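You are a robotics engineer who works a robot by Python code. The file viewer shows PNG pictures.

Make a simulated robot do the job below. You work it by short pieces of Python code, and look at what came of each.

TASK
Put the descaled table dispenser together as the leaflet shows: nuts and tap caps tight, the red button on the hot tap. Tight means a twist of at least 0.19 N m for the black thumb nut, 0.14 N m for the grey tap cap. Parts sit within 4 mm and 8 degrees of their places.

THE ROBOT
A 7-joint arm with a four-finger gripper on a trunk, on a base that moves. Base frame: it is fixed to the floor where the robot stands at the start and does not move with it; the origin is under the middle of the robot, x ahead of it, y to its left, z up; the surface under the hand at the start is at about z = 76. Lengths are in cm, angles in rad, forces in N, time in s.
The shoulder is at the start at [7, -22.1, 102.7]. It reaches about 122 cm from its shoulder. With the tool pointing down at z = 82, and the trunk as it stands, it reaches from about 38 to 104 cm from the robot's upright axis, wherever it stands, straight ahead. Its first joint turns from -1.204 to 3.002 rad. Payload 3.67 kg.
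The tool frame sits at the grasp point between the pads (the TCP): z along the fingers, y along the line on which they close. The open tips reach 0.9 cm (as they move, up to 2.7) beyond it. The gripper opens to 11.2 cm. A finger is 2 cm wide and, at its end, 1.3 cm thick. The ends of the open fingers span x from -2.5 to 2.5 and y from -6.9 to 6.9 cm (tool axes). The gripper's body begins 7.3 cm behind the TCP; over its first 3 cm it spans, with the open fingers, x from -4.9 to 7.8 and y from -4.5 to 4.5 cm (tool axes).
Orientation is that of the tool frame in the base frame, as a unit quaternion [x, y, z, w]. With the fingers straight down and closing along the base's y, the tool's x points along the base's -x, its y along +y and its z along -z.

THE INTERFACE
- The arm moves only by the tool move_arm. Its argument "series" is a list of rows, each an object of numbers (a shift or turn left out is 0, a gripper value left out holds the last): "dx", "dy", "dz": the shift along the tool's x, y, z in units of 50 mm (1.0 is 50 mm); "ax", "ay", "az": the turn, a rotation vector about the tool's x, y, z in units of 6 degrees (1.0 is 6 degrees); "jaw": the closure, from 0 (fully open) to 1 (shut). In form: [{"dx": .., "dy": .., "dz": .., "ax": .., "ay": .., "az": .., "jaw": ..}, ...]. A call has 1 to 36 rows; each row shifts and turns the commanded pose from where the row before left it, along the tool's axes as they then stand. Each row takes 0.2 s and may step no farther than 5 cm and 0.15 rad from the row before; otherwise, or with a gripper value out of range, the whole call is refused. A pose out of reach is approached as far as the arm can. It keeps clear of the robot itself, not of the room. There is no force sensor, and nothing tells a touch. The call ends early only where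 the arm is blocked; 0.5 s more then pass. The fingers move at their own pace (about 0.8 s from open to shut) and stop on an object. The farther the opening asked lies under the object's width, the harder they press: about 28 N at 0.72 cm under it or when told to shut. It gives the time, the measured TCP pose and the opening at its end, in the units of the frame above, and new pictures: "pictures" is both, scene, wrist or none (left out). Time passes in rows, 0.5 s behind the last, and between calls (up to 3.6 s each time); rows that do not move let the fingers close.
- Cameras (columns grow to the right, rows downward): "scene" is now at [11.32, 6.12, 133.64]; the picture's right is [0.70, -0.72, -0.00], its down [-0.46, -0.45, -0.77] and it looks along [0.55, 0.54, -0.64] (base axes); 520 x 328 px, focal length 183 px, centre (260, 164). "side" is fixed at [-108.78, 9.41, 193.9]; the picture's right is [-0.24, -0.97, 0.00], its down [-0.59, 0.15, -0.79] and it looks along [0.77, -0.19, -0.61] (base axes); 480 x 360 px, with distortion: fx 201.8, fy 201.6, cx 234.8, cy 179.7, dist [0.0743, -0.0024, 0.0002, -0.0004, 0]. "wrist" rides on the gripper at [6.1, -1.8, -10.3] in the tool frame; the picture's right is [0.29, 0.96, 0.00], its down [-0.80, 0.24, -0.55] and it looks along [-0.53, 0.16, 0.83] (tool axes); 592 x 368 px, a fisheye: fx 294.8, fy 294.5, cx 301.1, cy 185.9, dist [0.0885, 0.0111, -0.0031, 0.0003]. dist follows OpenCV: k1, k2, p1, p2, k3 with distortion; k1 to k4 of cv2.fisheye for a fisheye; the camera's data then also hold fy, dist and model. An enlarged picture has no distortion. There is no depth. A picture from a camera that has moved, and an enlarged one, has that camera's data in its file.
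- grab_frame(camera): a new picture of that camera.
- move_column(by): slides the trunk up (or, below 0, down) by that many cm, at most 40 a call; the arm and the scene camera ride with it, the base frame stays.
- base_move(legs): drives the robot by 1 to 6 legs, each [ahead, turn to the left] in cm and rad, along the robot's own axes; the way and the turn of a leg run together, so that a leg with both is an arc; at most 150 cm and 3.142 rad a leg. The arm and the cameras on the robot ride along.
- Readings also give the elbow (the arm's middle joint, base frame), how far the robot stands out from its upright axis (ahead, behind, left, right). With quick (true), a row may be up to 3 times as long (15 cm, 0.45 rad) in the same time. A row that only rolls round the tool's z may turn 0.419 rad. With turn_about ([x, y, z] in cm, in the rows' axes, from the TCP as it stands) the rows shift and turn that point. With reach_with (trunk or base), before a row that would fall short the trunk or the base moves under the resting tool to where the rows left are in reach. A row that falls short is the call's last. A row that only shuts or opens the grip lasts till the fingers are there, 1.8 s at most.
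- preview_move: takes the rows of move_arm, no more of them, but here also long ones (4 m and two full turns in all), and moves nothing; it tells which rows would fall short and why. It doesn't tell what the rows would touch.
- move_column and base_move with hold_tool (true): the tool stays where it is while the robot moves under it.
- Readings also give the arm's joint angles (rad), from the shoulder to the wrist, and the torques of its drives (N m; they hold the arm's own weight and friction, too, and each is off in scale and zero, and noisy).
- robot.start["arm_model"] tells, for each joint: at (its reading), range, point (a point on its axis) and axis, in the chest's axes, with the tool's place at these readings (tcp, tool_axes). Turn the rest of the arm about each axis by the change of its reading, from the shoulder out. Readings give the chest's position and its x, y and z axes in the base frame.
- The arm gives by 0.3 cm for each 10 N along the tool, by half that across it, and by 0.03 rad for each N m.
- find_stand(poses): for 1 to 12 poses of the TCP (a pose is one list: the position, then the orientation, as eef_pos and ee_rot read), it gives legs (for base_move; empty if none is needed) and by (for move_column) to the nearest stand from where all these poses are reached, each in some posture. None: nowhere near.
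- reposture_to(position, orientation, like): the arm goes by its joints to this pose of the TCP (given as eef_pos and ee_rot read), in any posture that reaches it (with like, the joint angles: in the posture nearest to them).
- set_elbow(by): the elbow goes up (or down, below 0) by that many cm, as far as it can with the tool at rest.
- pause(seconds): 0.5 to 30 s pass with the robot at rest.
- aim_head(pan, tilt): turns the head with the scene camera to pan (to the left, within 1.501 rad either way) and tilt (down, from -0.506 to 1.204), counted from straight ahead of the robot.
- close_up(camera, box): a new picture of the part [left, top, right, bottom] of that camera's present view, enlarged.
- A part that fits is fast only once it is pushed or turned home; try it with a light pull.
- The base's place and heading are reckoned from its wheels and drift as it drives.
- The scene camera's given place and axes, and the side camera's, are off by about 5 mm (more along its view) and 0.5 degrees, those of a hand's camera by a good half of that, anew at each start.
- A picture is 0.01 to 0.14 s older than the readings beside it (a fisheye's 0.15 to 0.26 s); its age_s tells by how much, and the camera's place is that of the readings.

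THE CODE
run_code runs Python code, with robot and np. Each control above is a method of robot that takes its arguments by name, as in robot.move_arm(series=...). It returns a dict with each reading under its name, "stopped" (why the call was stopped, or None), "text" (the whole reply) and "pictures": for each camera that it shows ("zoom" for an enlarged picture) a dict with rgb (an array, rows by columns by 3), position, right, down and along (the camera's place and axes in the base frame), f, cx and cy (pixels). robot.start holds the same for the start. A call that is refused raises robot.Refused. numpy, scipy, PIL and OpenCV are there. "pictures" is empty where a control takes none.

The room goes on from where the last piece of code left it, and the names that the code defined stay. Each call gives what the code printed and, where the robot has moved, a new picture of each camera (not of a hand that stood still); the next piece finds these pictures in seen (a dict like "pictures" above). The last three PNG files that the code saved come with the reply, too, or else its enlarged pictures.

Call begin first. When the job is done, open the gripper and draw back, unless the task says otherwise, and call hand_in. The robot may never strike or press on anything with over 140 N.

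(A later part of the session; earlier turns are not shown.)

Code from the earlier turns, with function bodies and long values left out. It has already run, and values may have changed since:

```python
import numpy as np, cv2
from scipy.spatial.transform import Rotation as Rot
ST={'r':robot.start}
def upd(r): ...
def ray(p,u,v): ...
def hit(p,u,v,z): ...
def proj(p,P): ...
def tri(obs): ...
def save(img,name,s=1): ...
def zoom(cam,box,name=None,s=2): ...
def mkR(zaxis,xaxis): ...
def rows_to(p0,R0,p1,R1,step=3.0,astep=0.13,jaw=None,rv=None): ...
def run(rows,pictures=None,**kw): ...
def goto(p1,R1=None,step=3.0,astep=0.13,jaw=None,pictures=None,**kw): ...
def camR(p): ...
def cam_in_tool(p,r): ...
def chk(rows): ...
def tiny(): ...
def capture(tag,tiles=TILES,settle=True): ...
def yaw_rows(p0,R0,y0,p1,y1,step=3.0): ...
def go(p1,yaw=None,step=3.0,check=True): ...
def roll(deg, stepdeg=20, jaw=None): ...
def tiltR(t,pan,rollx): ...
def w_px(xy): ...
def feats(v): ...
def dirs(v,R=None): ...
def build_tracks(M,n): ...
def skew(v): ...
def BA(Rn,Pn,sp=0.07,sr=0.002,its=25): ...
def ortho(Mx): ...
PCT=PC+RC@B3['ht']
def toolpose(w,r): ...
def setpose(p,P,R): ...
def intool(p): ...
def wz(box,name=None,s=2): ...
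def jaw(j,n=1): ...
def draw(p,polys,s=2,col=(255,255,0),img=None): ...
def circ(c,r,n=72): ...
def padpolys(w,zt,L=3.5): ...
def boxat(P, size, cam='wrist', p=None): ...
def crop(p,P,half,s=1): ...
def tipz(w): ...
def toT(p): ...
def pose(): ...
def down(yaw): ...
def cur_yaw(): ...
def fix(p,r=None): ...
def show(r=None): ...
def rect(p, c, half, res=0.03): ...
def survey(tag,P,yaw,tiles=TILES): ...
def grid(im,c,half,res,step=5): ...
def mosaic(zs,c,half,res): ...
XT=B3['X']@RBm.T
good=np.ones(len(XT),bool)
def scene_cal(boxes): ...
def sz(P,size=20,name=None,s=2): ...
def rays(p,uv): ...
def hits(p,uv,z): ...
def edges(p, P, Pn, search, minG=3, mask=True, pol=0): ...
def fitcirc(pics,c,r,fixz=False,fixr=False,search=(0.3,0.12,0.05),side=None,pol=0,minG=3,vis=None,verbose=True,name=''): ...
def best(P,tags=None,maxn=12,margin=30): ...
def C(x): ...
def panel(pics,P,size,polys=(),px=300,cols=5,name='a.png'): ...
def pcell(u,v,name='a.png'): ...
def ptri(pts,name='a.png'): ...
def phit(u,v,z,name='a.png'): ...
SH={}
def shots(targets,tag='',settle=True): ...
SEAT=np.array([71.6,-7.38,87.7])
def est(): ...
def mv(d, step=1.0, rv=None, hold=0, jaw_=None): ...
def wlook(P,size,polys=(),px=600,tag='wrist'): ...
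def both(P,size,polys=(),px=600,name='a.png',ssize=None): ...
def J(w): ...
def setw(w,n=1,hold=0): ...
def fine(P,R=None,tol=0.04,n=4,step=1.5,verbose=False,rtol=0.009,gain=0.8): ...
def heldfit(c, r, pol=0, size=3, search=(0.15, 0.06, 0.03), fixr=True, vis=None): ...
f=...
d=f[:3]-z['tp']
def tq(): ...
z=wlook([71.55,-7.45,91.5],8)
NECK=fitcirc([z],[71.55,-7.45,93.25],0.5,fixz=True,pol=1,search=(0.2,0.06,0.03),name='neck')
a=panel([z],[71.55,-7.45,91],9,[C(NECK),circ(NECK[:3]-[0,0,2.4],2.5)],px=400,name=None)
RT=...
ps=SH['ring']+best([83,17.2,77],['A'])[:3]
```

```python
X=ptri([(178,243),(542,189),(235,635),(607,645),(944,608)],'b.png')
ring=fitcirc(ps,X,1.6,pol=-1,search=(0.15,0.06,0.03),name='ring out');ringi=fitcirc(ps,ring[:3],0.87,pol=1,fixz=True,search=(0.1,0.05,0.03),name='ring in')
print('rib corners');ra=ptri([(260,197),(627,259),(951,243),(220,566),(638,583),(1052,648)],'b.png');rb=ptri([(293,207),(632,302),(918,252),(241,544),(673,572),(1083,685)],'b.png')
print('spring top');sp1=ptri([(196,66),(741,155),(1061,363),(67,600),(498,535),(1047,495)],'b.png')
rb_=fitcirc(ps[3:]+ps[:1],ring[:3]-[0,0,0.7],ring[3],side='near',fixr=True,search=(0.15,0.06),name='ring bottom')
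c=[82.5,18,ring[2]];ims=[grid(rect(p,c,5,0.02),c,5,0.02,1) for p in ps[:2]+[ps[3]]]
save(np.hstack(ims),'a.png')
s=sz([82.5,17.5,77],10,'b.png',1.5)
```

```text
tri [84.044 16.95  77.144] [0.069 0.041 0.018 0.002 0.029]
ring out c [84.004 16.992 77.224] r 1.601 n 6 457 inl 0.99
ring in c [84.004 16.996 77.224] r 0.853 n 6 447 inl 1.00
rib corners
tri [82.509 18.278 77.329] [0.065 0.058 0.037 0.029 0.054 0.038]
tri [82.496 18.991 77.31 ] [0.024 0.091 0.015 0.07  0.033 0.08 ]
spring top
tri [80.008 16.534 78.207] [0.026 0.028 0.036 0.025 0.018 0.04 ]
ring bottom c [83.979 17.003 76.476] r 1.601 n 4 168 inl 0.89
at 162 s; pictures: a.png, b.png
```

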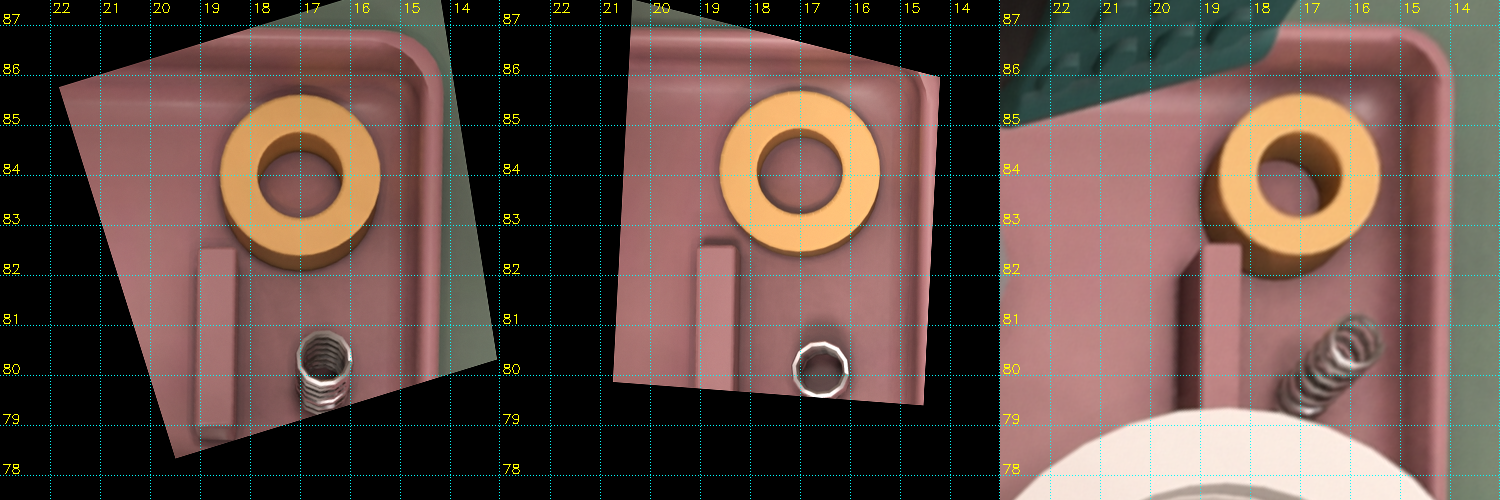

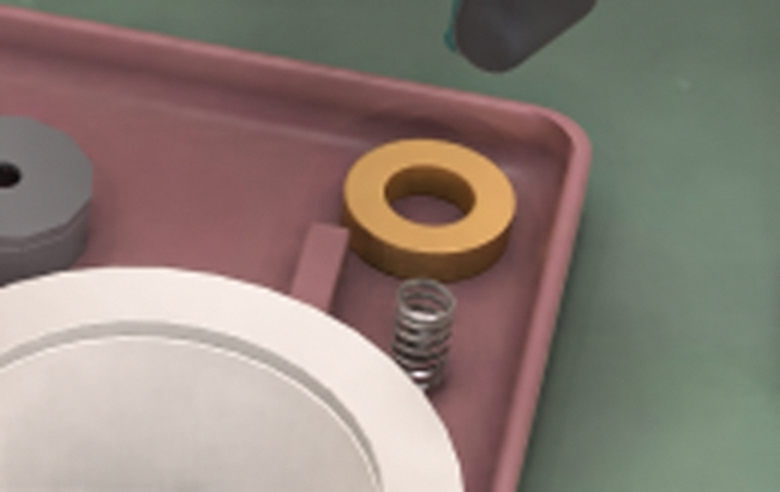

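```python
lf=XT[good&(XT[:,0]>81)&(XT[:,2]>78.5)&(XT[:,1]<14)];print('leaflet lateral max',np.sort(lf[:,1])[-5:],np.polyfit(lf[:,2],lf[:,0],1))
def settle(): return upd(robot.pause(seconds=0.5))
def finger_polys(p,R,w,L=2.0):
    out=[];zt=tipz(w)
    for sg in(1,-1):
        for x0,x1 in((0.5,2.5),(-0.5,-2.5)):
            out.append(p+R.apply(np.array([[x0,sg*w/2,zt],[x1,sg*w/2,zt],[x1,sg*(w/2+1.3),zt],[x0,sg*(w/2+1.3),zt],[x0,sg*w/2,zt]])))
    return out
t=np.radians(30);Rd=mkR([0,-np.sin(t),-np.cos(t)],[0,-np.cos(t),np.sin(t)])
w=2.6;tipT=np.array([-2.5,w/2+0.62,tipz(w)])
go([82,22,90],90);setw(w)
p0,R0=pose();Pt=np.array([84.0,17.2,80.0])-Rd.apply(tipT);rows=rows_to(p0,R0,Pt+[0,0,3],Rd)
if chk(rows): run(rows);fine(Pt,Rd)
show();settle();p,R=est()
z,s=both([84,17,78],11,[C(ring),C(ringi)]+finger_polys(p,R,ST['r']['gripper_width']))
```

```text
leaflet lateral max [9.112 9.113 9.171 9.173 9.243] [ 0.585 36.863]
fine 4 err [-0.208 -0.027 -0.025] rot [-1.089 -2.14  -0.836]
t 169.6 T [86.186 16.371 83.57 ] yaw 90.1 z [-0.003 -0.499 -0.867] w 2.56 q [ 2.054  0.478  0.866  1.655 -1.274 -1.616 -0.255] stop None
at 170 s; pictures: scene, wrist, side, a.png
```

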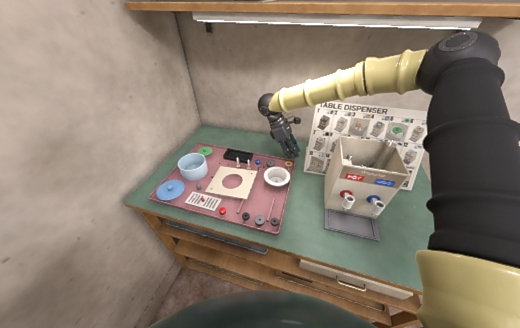

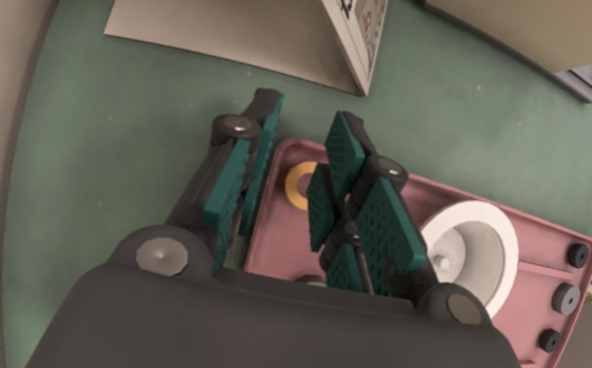

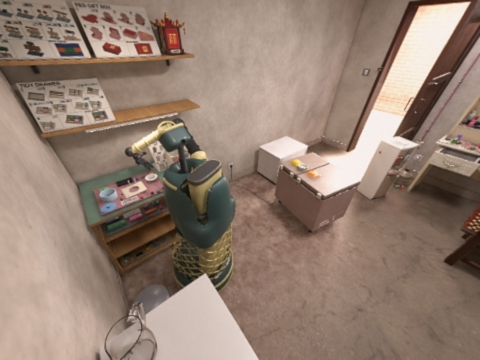

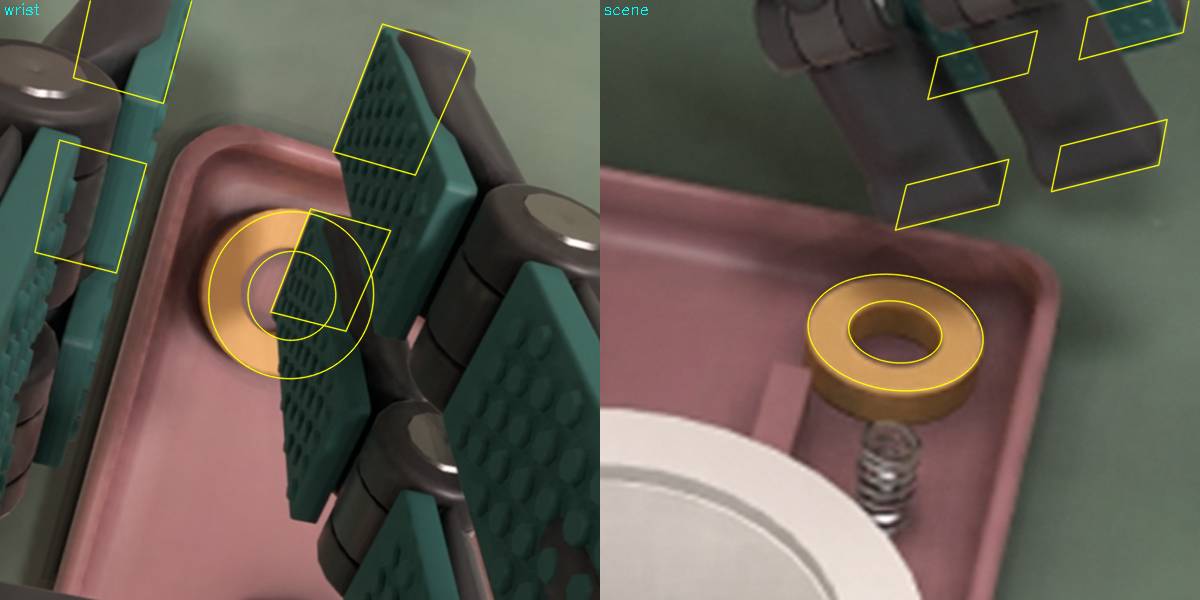

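```python
def fingermask(p,P,w=None,pad=0.12):
    # True where the sight line to P is clear of the fingers (rough boxes)
    w=ST['r']['gripper_width'] if w is None else w
    if 'tp' in p: Q=(P-p['tp'])@p['tR']
    else: Q=P
    ts=np.linspace(0.02,0.98,80)[None,:,None];S=PCT+(Q[:,None]-PCT)*ts;x,y,z=np.abs(S[...,0]),np.abs(S[...,1]),S[...,2];zt=tipz(w)
    th=np.where(z>zt-1,1.3,np.where(z>zt-4,1.55,2.3))
    b=(x>0.5-pad)&(x<2.55+pad)&(y>w/2-pad)&(y<w/2+th+pad)&(z<zt+pad)&(z>zt-7)
    yy=w/2+0.9+(2.4-(w/2+0.9))*np.clip((zt-5.6-z)/5.0,0,1)
    b|=(x>0.4)&(x<2.7)&(np.abs(y-yy)<1.1)&(z<zt-4.8)&(z>zt-11)
    return ~b.any(1)
def vispos(circs,size=None,search=(0.2,0.08,0.04),show_=None):
    # circs: list of (circle, polarity, side); gives the TCP as the picture shows it (z from the readings)
    settle();out=[];ws=[];zs=[]
    for x,pol,side in circs:
        z=wlook(x[:3],size or 2*x[3]+1.5)
        f=fitcirc([z],x[:3],x[3],fixz=True,fixr=True,pol=pol,side=side,search=search,vis=fingermask,verbose=False)
        out.append(z['tp']-(f[:3]-x[:3]));zs.append((z,f))
    if show_: save(np.hstack([panel([z],f[:3],size or 2*f[3]+1.5,[C(f)],px=400,name=None) for z,f in zs]),show_)
    print('vispos',np.array(out),'reading',z['tp'])
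    return np.mean(out,0),Rot.from_matrix(z['tR'])
mv([0,0,-2.2],1)
p,R=vispos([(ring,-1,None)]);tip=p+R.apply(tipT);print('tip',tip)
mv([84.0-tip[0],17.2-tip[1],77.45-tip[2]],0.5)
p,R=vispos([(ring,-1,None)]);tip=p+R.apply(tipT);print('tip',tip,tq())
mv([84.0-tip[0],17.2-tip[1],76.87-tip[2]],0.15);settle();p,R=est();print(p+R.apply(tipT),tq())
z,s=both([84,17,77.5],7,[C(ring),C(ringi)])
```

```text
vispos [[85.946 16.421 81.276]] reading [86.065 16.38  81.276]
tip [84.016 17.244 77.699]
vispos [[85.96  16.408 81.07 ]] reading [86.025 16.32  81.07 ]
tip [84.03  17.23  77.493] [60.3  -5.31 17.81 -6.54 -0.22 -1.03  0.08]
[83.97  17.098 77.   ] [60.31 -5.01 17.59 -5.61 -0.31 -1.01 -0.02]
at 174 s; pictures: scene, wrist, side, a.png
```

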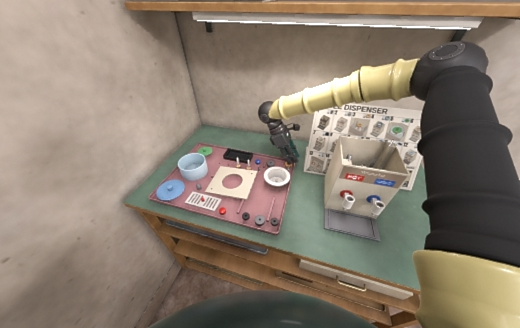

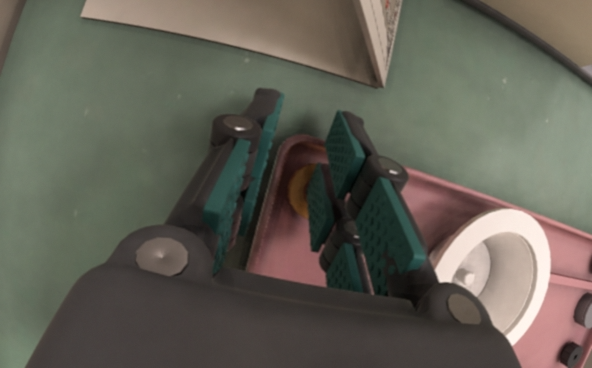

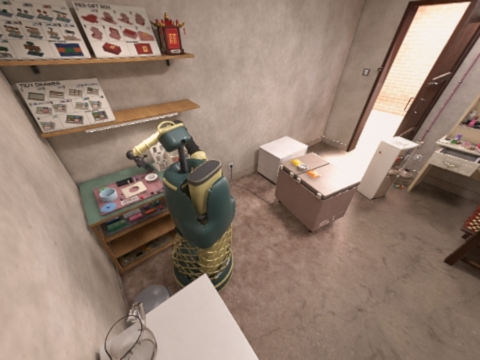

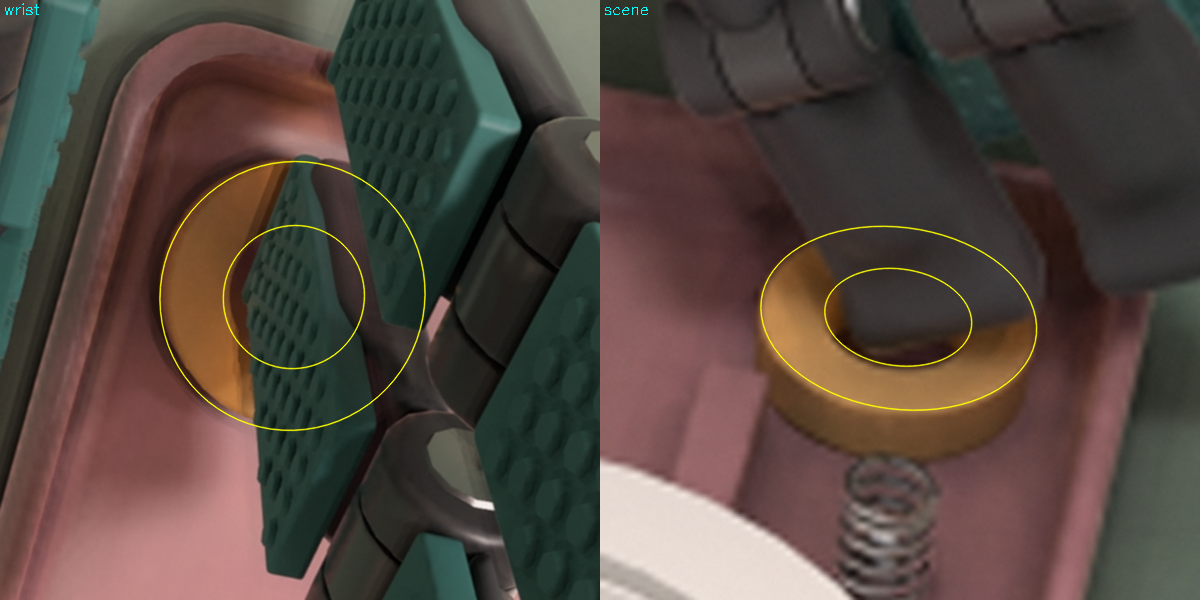

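```python
mv([0,0.05,-0.1],0.1);print(tq());mv([0.5,0.6,0],0.12);settle();p,R=est();tip=p+R.apply(tipT);print(tip,tq())
s=sz([84,18,77.2],12);f=fitcirc([s],[84.3,17.5,ring[2]],1.6,fixz=True,fixr=True,pol=-1,search=(0.3,0.1),side='near')
z,s=both([84,18,77.5],7,[C(f)])
```

```text
[61.55 -5.68 17.57 -5.95 -0.23 -1.04 -0.13]
[84.558 17.743 76.77 ] [59.71 -4.68 17.61 -6.44 -0.34 -0.78 -0.02]
 c [84.412 17.418 77.224] r 1.600 n 1 47 inl 0.98
at 177 s; pictures: scene, wrist, side, a.png
```

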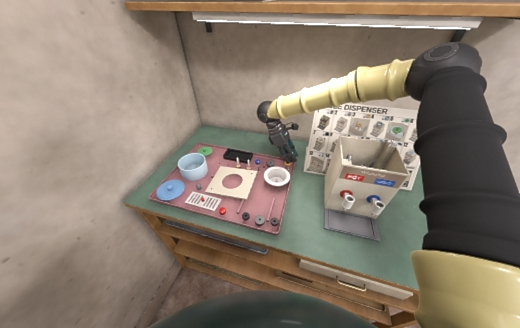

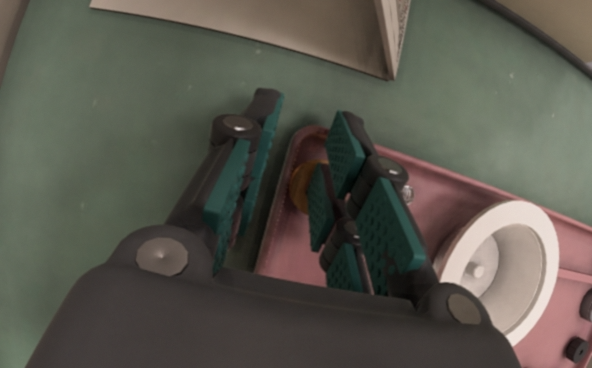

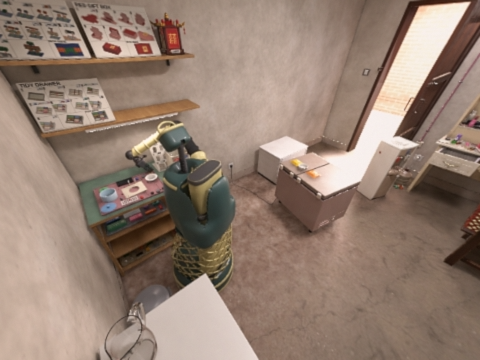

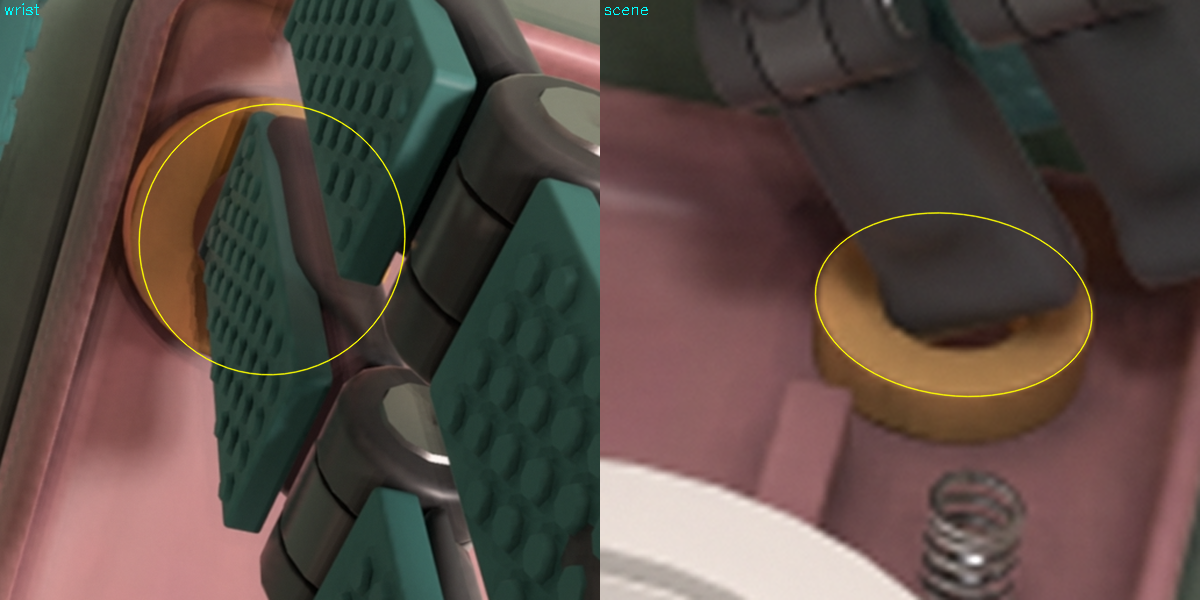

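```python
mv([0,2.1,0],0.15);print(tq());mv([0,-0.1,0],0.1);mv([0,0,0.8],0.3);mv([0,0,4],2)
go([83.4,19.5,85],0);setw(4.6);settle()
s=sz([84.4,19.5,77.2],12);s['tag']='scene';z=wlook([84.4,19.5,77.2],6)
ring=fitcirc([s,z],[84.4,19.5,77.224],1.6,fixz=True,fixr=True,pol=-1,search=(0.3,0.1,0.04),name='ring')
panel([z,s],[83.5,19.5,77.2],10,[C(ring)],px=600);show()
```

```text
[60.63 -4.93 17.33 -6.73 -0.08 -0.71  0.09]
ring c [84.485 19.411 77.224] r 1.600 n 2 180 inl 0.73
t 187.0 T [83.307 19.379 85.02 ] yaw 0.3 z [-0.001 -0.004 -1.   ] w 4.54 q [ 2.171  0.632  0.841  1.82  -1.159 -1.159  1.288] stop None
at 187 s; pictures: scene, wrist, side, a.png
```

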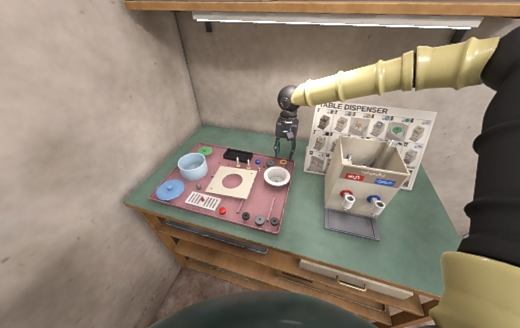

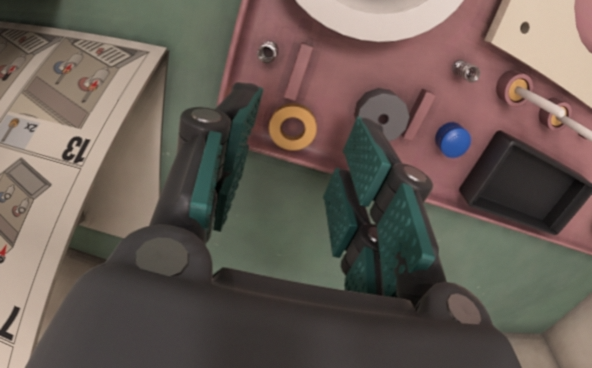

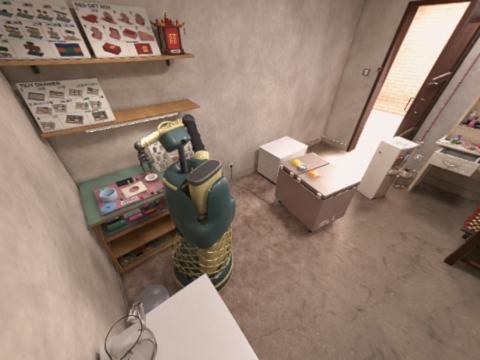

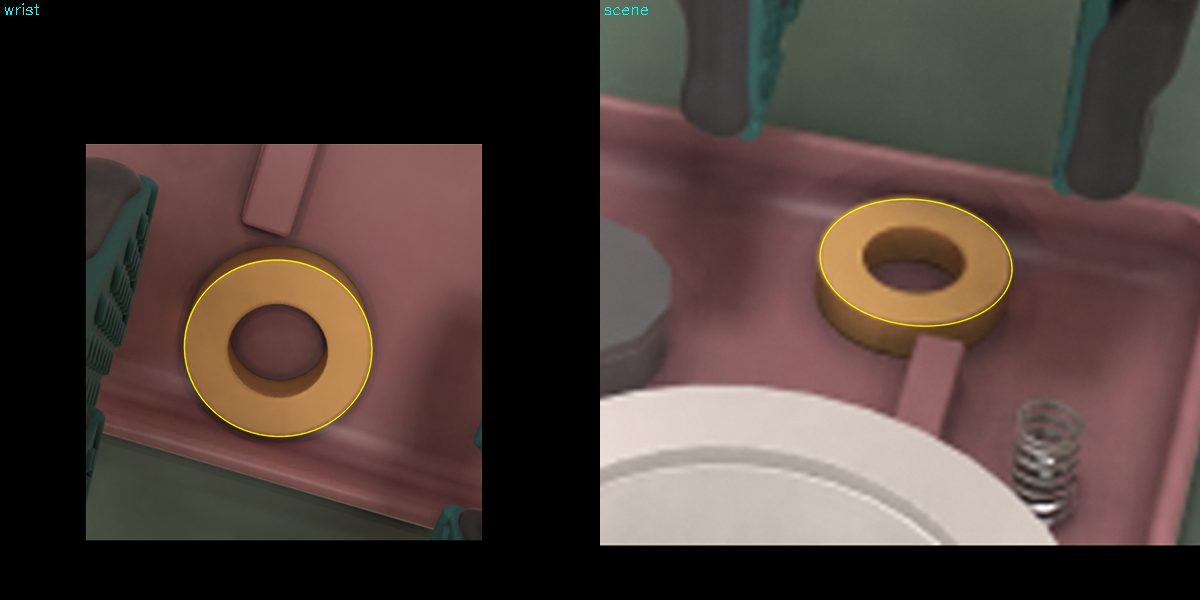

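```python
capB=fitcirc(SH['capB'],[81.6,24.7,77.6],1.68,search=(0.35,0.15,0.06),name='capB')
setw(3.7);Pg=np.array([83.48,19.41,76.7+2.69])
fine(Pg+[0,0,2.2],down(0))
p,R=vispos([(ring,-1,None)]);mv([Pg[0]-p[0],Pg[1]-p[1],0],hold=1);p,R=vispos([(ring,-1,None)])
z=wlook([83,19.5,77.2],11);s=sz([83,19.5,77.2],18)
fp=finger_polys(np.array([p[0],p[1],79.9]),R,3.7)
panel([z,s,SH['ring'][1]],[83,19.5,77.2],10,fp+[C(capB),circ(sp1,0.55),C(ring)],px=500);
```

```text
capB c [81.75  24.817 77.772] r 1.708 n 3 260 inl 0.75
fine 4 err [-0.    -0.094 -0.023] rot [ 4.046  4.767 -4.648]
vispos [[83.472 19.465 81.603]] reading [83.484 19.513 81.603]
vispos [[83.47  19.463 81.602]] reading [83.484 19.513 81.602]
at 192 s; pictures: scene, wrist, side, a.png
```

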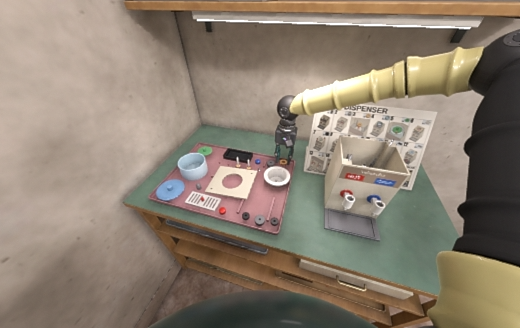

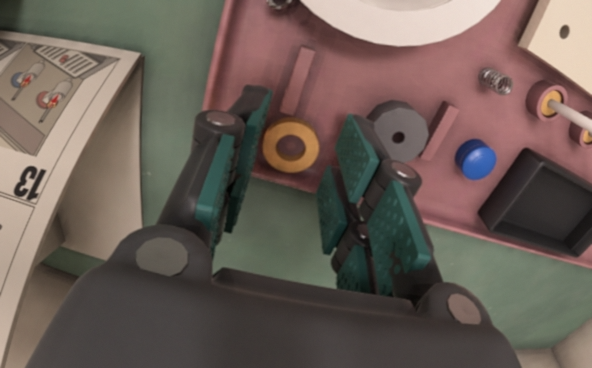

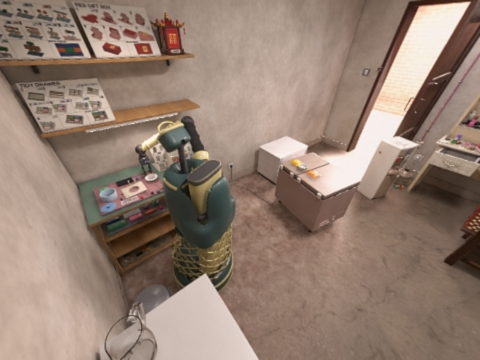

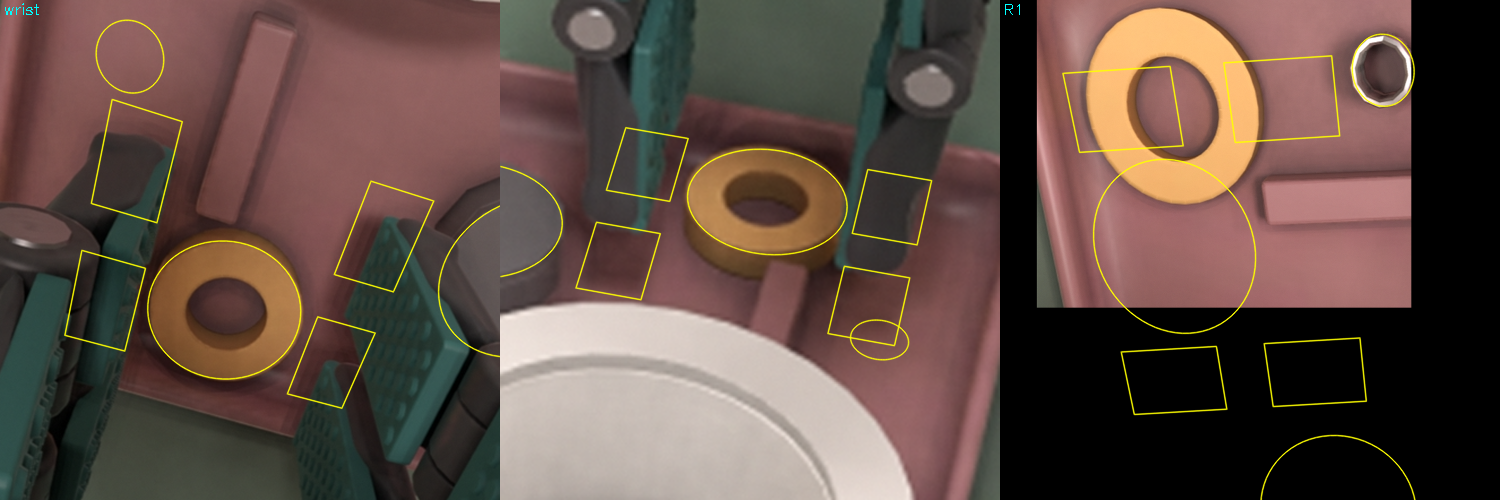

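```python
z=wz([220,0,340,90]);s=sz([76,17,77],22);print(z['tp'])
save(np.hstack([z['rgb'],cv2.resize(s['rgb'],(938,592))]),'a.png');show()
```

```text
[83.484 19.513 81.602]
t 192.0 T [83.47  19.504 81.56 ] yaw 0.3 z [ 0.004 -0.003 -1.   ] w 3.68 q [ 2.133  0.623  0.822  1.822 -1.197 -1.112  1.304] stop None
at 192 s; pictures: a.png
```

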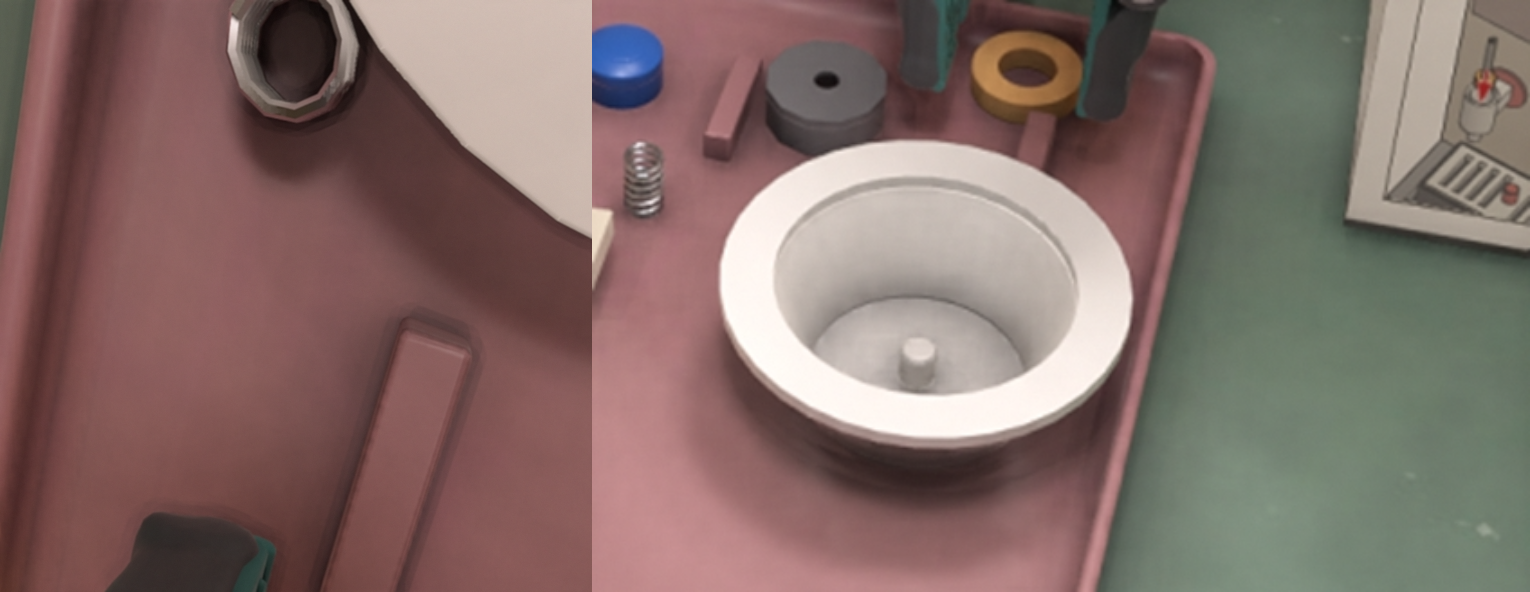

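```python
ims=[]
for i in range(3):
    z=wz([245,0,315,50]);ims.append(cv2.resize(z['rgb'],(400,400)));print(z['tp'],ST['r']['time']);upd(robot.pause(seconds=2))
save(np.hstack(ims),'a.png')
print(ST['r']['text'])
```

```text
[83.484 19.513 81.602] 192.0
[83.484 19.513 81.602] 194.0
[83.484 19.513 81.602] 196.0
time: 198.0
eef_pos: [68.77, 51.17, 81.56]
ee_rot: [-0.206, 0.979, -0.001, 0.002]
gripper_width: 3.68
joint angles: [2.133, 0.623, 0.822, 1.822, -1.197, -1.112, 1.304]
joint torques: [55.36, -8.35, 18.9, -6.28, -0.03, -0.33, -0.06]
elbow: [71.89, 7.48, 123.98]
trunk travel left (down, up): [-47.5, 36.5]
robot x, y, heading: [3.65, 11.68, 0.781]
stands out: [80.4, 28.0, 30.0, 60.1]
chest position: [3.93, 11.4, 102.79]
chest axes: [[0.7114, 0.7028, -0.0002], [-0.7028, 0.7114, 0.0004], [0.0005, -0.0002, 1.0]]
head pan, tilt: [-0.099, 0.749]
at 198 s; pictures: scene, wrist, side, a.png
```

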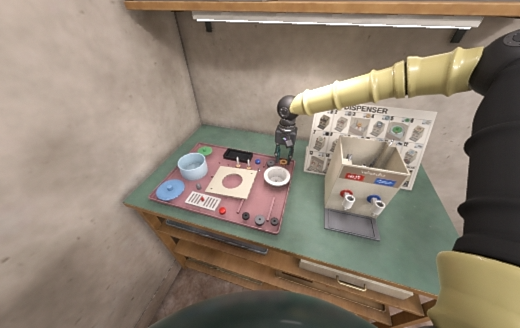

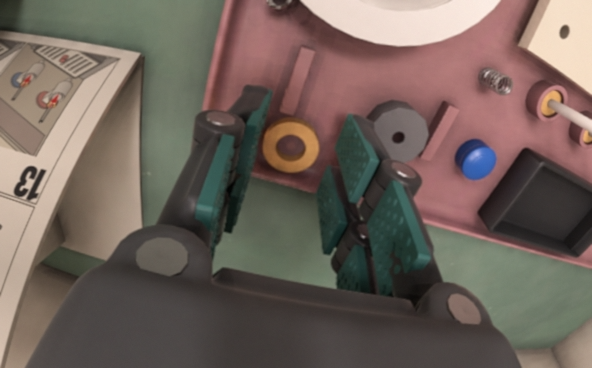

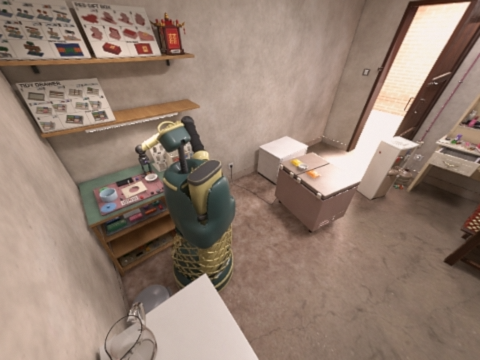

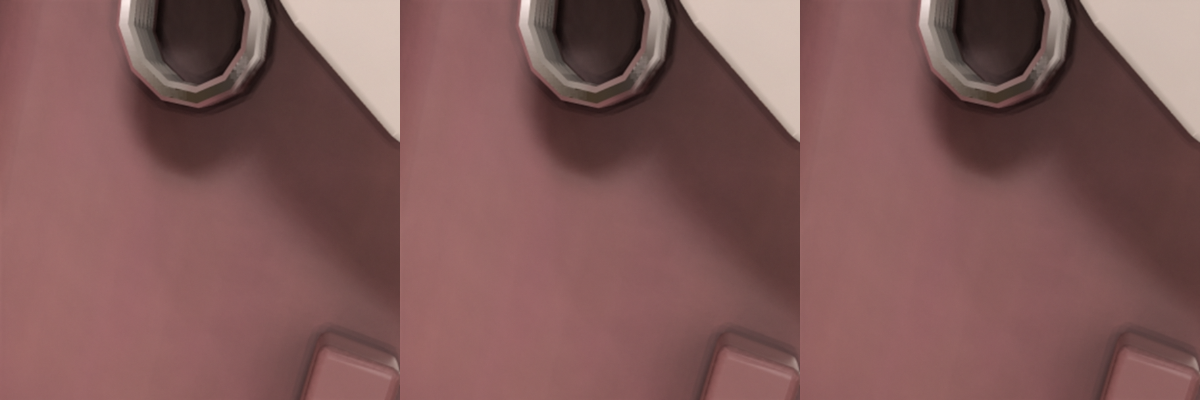

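```python
mv([0,-0.04,-1.2],0.3);p,R=vispos([(ring,-1,None)]);print(tq())
mv([Pg[0]-p[0],Pg[1]-p[1],Pg[2]-p[2]],0.2);p,R=vispos([(ring,-1,None)]);print(tq())
setw(2.55,5,2);show();p,R=est();print(p)
mv([-0.1,0,1.5],0.3);settle();p,R=est()
xr,z=heldfit([-1.0,0,2.17],0.853,pol=1,size=5,vis=fingermask);print('held',xr)
s=sz(p+[1,0,-2],12)
save(np.hstack([draw(z,[C(xr),circ(xr[:3],1.6)],1),cv2.resize(s['rgb'],(938,592))]),'a.png')
```

```text
vispos [[83.543 19.385 80.3  ]] reading [83.475 19.424 80.3  ]
[55.48 -7.99 19.08 -6.43  0.06 -0.39 -0.09]
vispos [[83.447 19.436 79.435]] reading [83.393 19.454 79.435]
[55.03 -8.02 17.97 -5.63  0.04 -0.36 -0.07]
t 203.7 T [83.455 19.445 79.45 ] yaw 0.3 z [ 0.002 -0.002 -1.   ] w 3.07 q [ 2.107  0.621  0.813  1.822 -1.218 -1.087  1.312] stop None
[83.422 19.444 79.442]
held [-1.057  0.015  2.352  0.853]
at 206 s; pictures: scene, wrist, side, a.png
```

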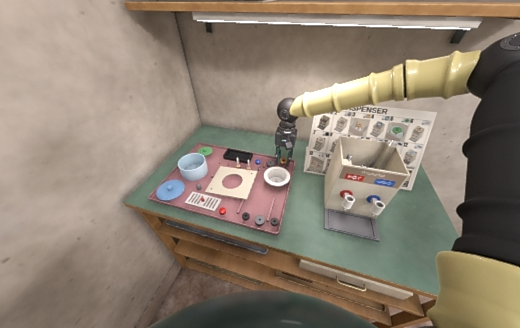

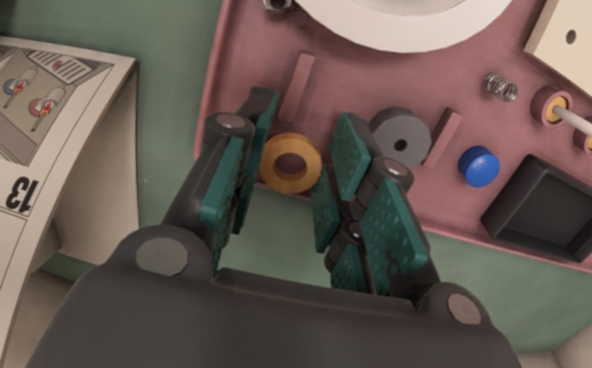

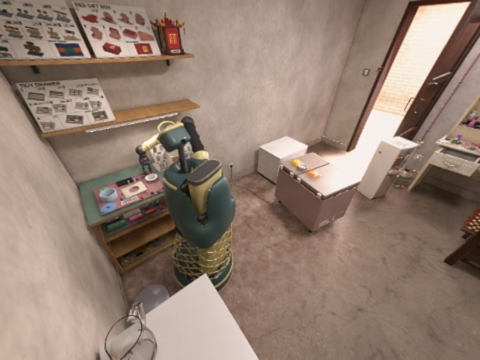

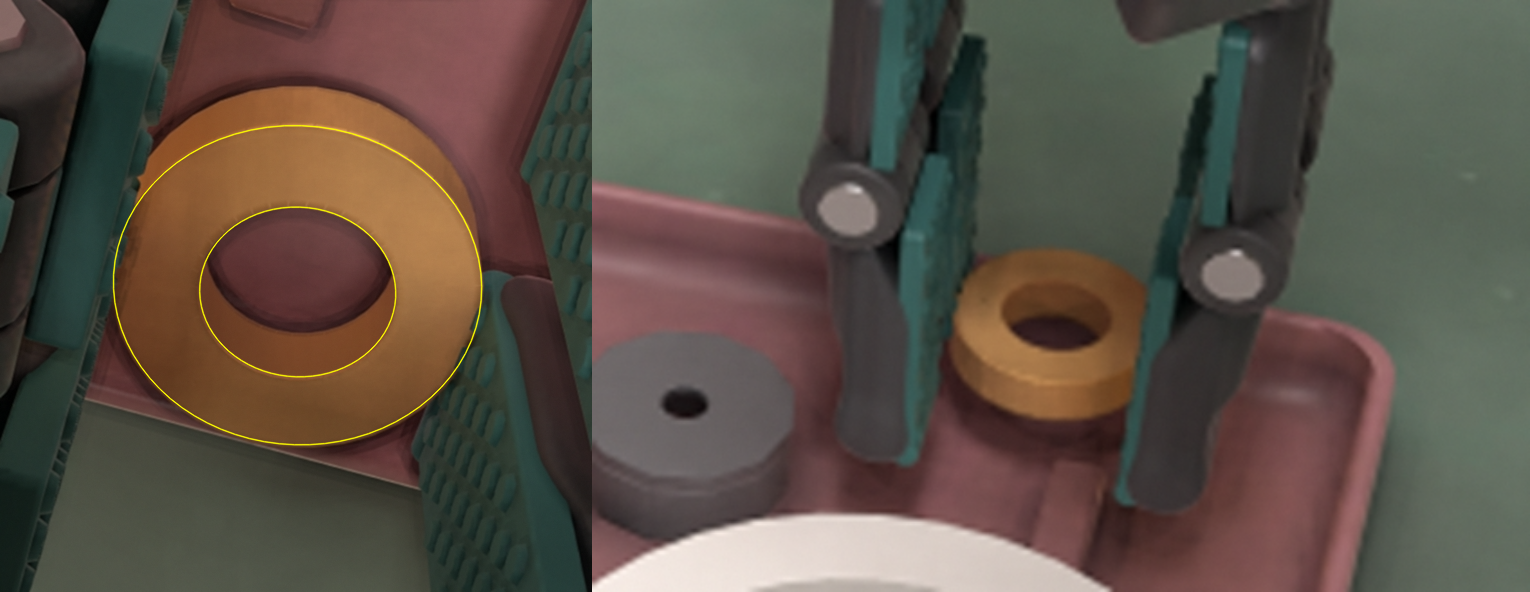

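```python
xo,z=heldfit([-1.0,0,2.22],1.6,pol=0,size=5,vis=fingermask,search=(0.1,0.05,0.03));print(xo)
xo2,z=heldfit([-1.0,0,2.22],1.6,pol=0,size=5,vis=fingermask,fixr=False,search=(0.1,0.05,0.03));print(xo2)
HELD=np.array([xo2[0],xo2[1],2.22+0.8])
mv([0,0,6],1.5);go([76,17,105],0);go([70.6,-7.42,105],0);fine([70.6,-7.42,100],down(0),tol=0.1,n=2);settle()
z=wlook([71.6,-7.42,92],7)
n1=fitcirc([z],[71.6,-7.42,93.25],0.489,fixz=True,pol=1,search=(0.25,0.06,0.03),vis=fingermask,name='neck')
d1=fitcirc([z],[n1[0],n1[1],90.85],2.507,fixz=True,pol=-1,search=(0.15,0.06,0.03),vis=fingermask,name='disc')
print('ring at',z['tp']+z['tR']@HELD)
panel([z],[71.6,-7.42,92],7,[C(n1),C(d1)],px=500);
```

```text
[-0.917 -0.036  2.071  1.6  ]
[-1.003 -0.019  2.22   1.621]
fine 2 err [0.077 0.064 0.014] rot [-1.008 -2.164  5.356]
neck c [71.534 -7.511 93.25 ] r 0.492 n 1 57 inl 0.96
disc c [71.536 -7.51  90.85 ] r 2.505 n 1 40 inl 1.00
ring at [71.518 -7.509 96.964]
at 213 s; pictures: scene, wrist, side, a.png
```

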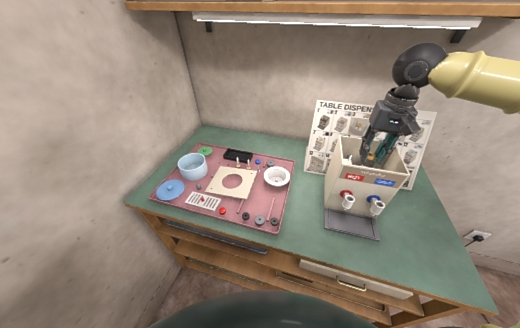

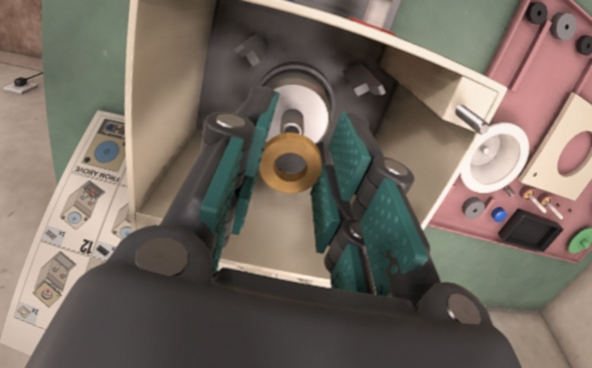

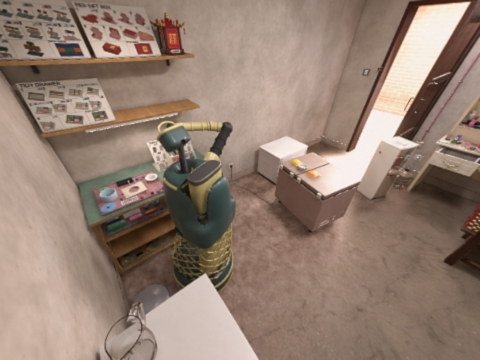

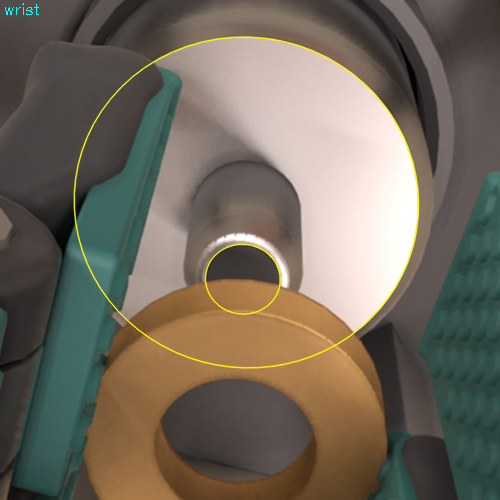

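```python
def align(tgt,pol,held,zh,size=None,tol=0.035,n=4,vis=None,search=(0.2,0.07,0.03),side=None,step=0.6,off=(0,0)):
    # bring the held point over the centre of circle tgt (x,y,z,r), at height zh
    vis=vis or fingermask
    for i in range(n+1):
        settle();z=wlook(tgt[:3],size or 2*tgt[3]+1.5)
        f=fitcirc([z],tgt[:3],tgt[3],fixz=True,fixr=True,pol=pol,side=side,search=search,vis=vis,verbose=False)
        h=z['tp']+z['tR']@held;e=np.r_[f[:2]+np.array(off)-h[:2],zh-h[2]];print('  align',f[:2],'e',e)
        if (np.abs(e[:2]).max()<tol and abs(e[2])<0.12) or i==n: break
        if abs(e[2])<0.12: e[2]=0
        mv(e*np.where(np.abs(e)>0.3,1,0.85),step)
    return z,f
DISC=np.array([71.55,-7.48,90.85,2.507])
z,f=align(DISC,-1,HELD,93.65,vis=lambda p,P:fingermask(p,P)&(P[:,0]<71.0))
a=panel([z],[71.6,-7.42,92.5],7,[C(f)],px=450,name=None)
for i in range(4):
    mv([0,0,-0.62],0.2);p,R=est();x,z=heldfit(xo2[:3],xo2[3],size=5,vis=fingermask,fixr=False,search=(0.1,0.05,0.03));print(p+R.apply(HELD),x,tq())
save(np.hstack([a,cv2.resize(z['rgb'],(450,450))]),'a.png')
```

```text
align [71.543 -7.502] e [ 0.024  0.003 -3.314]
  align [71.595 -7.511] e [-0.136  0.03  -0.045]
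  align [71.515 -7.516] e [ 0.023  0.007 -0.139]
  align [71.576 -7.516] e [ 0.004 -0.042  0.036]
  align [71.574 -7.514] e [ 0.002 -0.041  0.036]
[71.567 -7.54  92.982] [-0.994 -0.002  2.22   1.608] [ 26.71 -30.45  18.58  -5.06  -0.11  -0.28   0.01]
[71.655 -7.409 92.52 ] [-0.994 -0.002  2.22   1.608] [ 26.99 -30.58  18.29  -5.21  -0.01  -0.25  -0.1 ]
[71.611 -7.397 91.759] [-0.993 -0.002  2.22   1.608] [ 25.8  -30.47  18.71  -6.03  -0.06  -0.31  -0.13]
[71.678 -7.418 91.159] [-0.999 -0.007  2.22   1.611] [ 26.93 -29.93  18.83  -4.82   0.01  -0.27  -0.15]
at 223 s; pictures: scene, wrist, side, a.png
```

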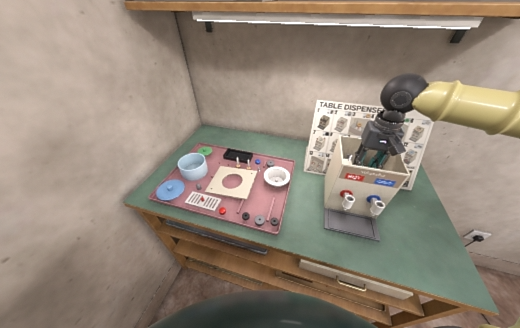

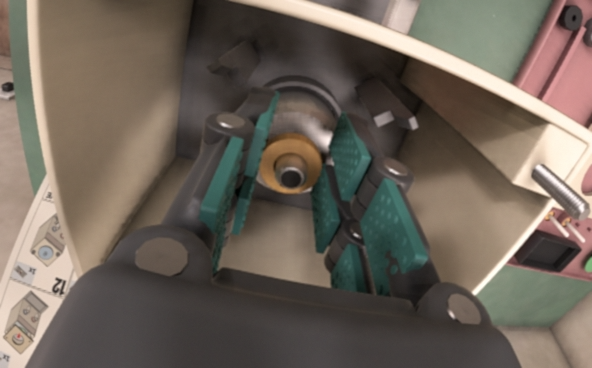

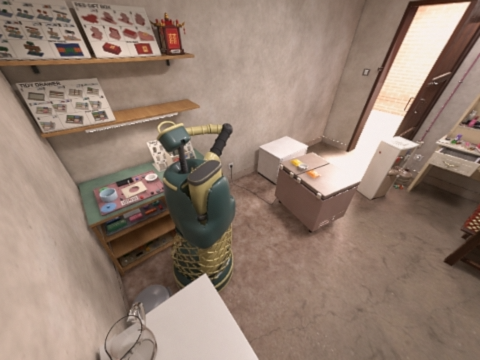

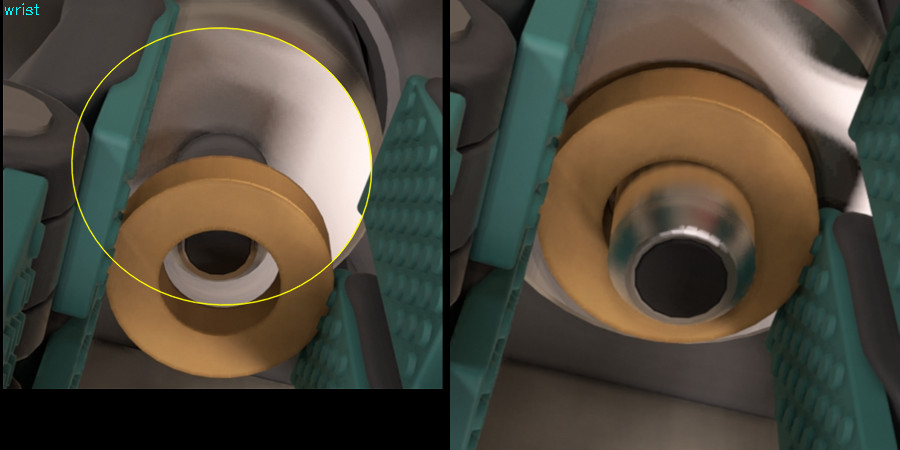

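```python
for i in range(3):
    mv([0,0,-0.15],0.15,hold=1);p,R=est();print(p+R.apply(HELD),tq())
mv([0,0,0.1]);setw(4.2,3,1);mv([0,0,5],1.5);settle()
z=wlook([71.6,-7.42,92],7)
n1=fitcirc([z],[71.55,-7.47,93.25],0.489,fixz=True,pol=1,search=(0.25,0.06,0.03),vis=fingermask,name='neck')
r1=fitcirc([z],[n1[0],n1[1],91.65],1.6,fixz=True,search=(0.15,0.06,0.03),vis=fingermask,name='ring')
panel([z],[71.6,-7.42,92],7,[C(n1),C(r1)],px=400);
go([71.6,-7.4,106],0);go([64,25,104],0);setw(11.2)
FT=dict(cold=([68,55.5,81],17),green=([81,57.5,78],11),lid=([56.5,59,78],14),pin=([60.3,48.7,78],6),grille=([55,44.3,77],15),drip=([82.5,41,78],17),plate=([67,37.5,77],24))
for i,(P,y) in enumerate([([62,46,97],20),([66,50,97],90),([72,53,97],140),([72,50,97],-10)]):
    go(P,y);o=shots(FT,'F%d'%i);show();print(list(o))
panel(SH['cold'],[68,55.5,81],17,px=420,cols=4,name='b.png');
```

```text
[71.608 -7.5   91.084] [ 26.61 -30.4   19.11  -4.68  -0.02  -0.29  -0.05]
[71.602 -7.462 90.923] [ 26.97 -29.93  17.58  -4.6    0.08  -0.32  -0.04]
[71.609 -7.465 90.921] [ 24.35 -29.09  16.91  -5.14  -0.16  -0.51  -0.01]
neck c [71.628 -7.484 93.25 ] r 0.499 n 1 89 inl 1.00
ring c [71.657 -7.52  91.65 ] r 1.609 n 1 90 inl 1.00
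t 236.8 T [61.852 45.849 96.81 ] yaw 20.1 z [-0.002  0.    -1.   ] w 11.22 q [ 2.236  0.185  1.129  1.756 -0.939 -1.222  1.323] stop None
['cold', 'green', 'lid', 'pin', 'grille', 'drip', 'plate']
t 239.8 T [66.064 49.993 97.09 ] yaw 90.0 z [ 0.004  0.001 -1.   ] w 11.22 q [ 2.053  0.176  1.297  1.595 -1.098 -1.396  0.108] stop None
['cold', 'lid', 'pin', 'grille']
t 242.1 T [72.1   53.116 97.04 ] yaw 140.3 z [ 0.  0. -1.] w 11.22 q [ 1.939  0.14   1.386  1.407 -1.19  -1.508 -0.857] stop None
['cold', 'green', 'lid', 'pin', 'plate']
t 247.3 T [71.984 50.015 96.99 ] yaw -9.9 z [-0.002  0.001 -1.   ] w 11.22 q [ 2.194  0.108  1.04   1.484 -0.878 -1.26   1.635] stop None
['cold', 'green', 'drip', 'plate']
at 247 s; pictures: scene, wrist, side, a.png, b.png
```

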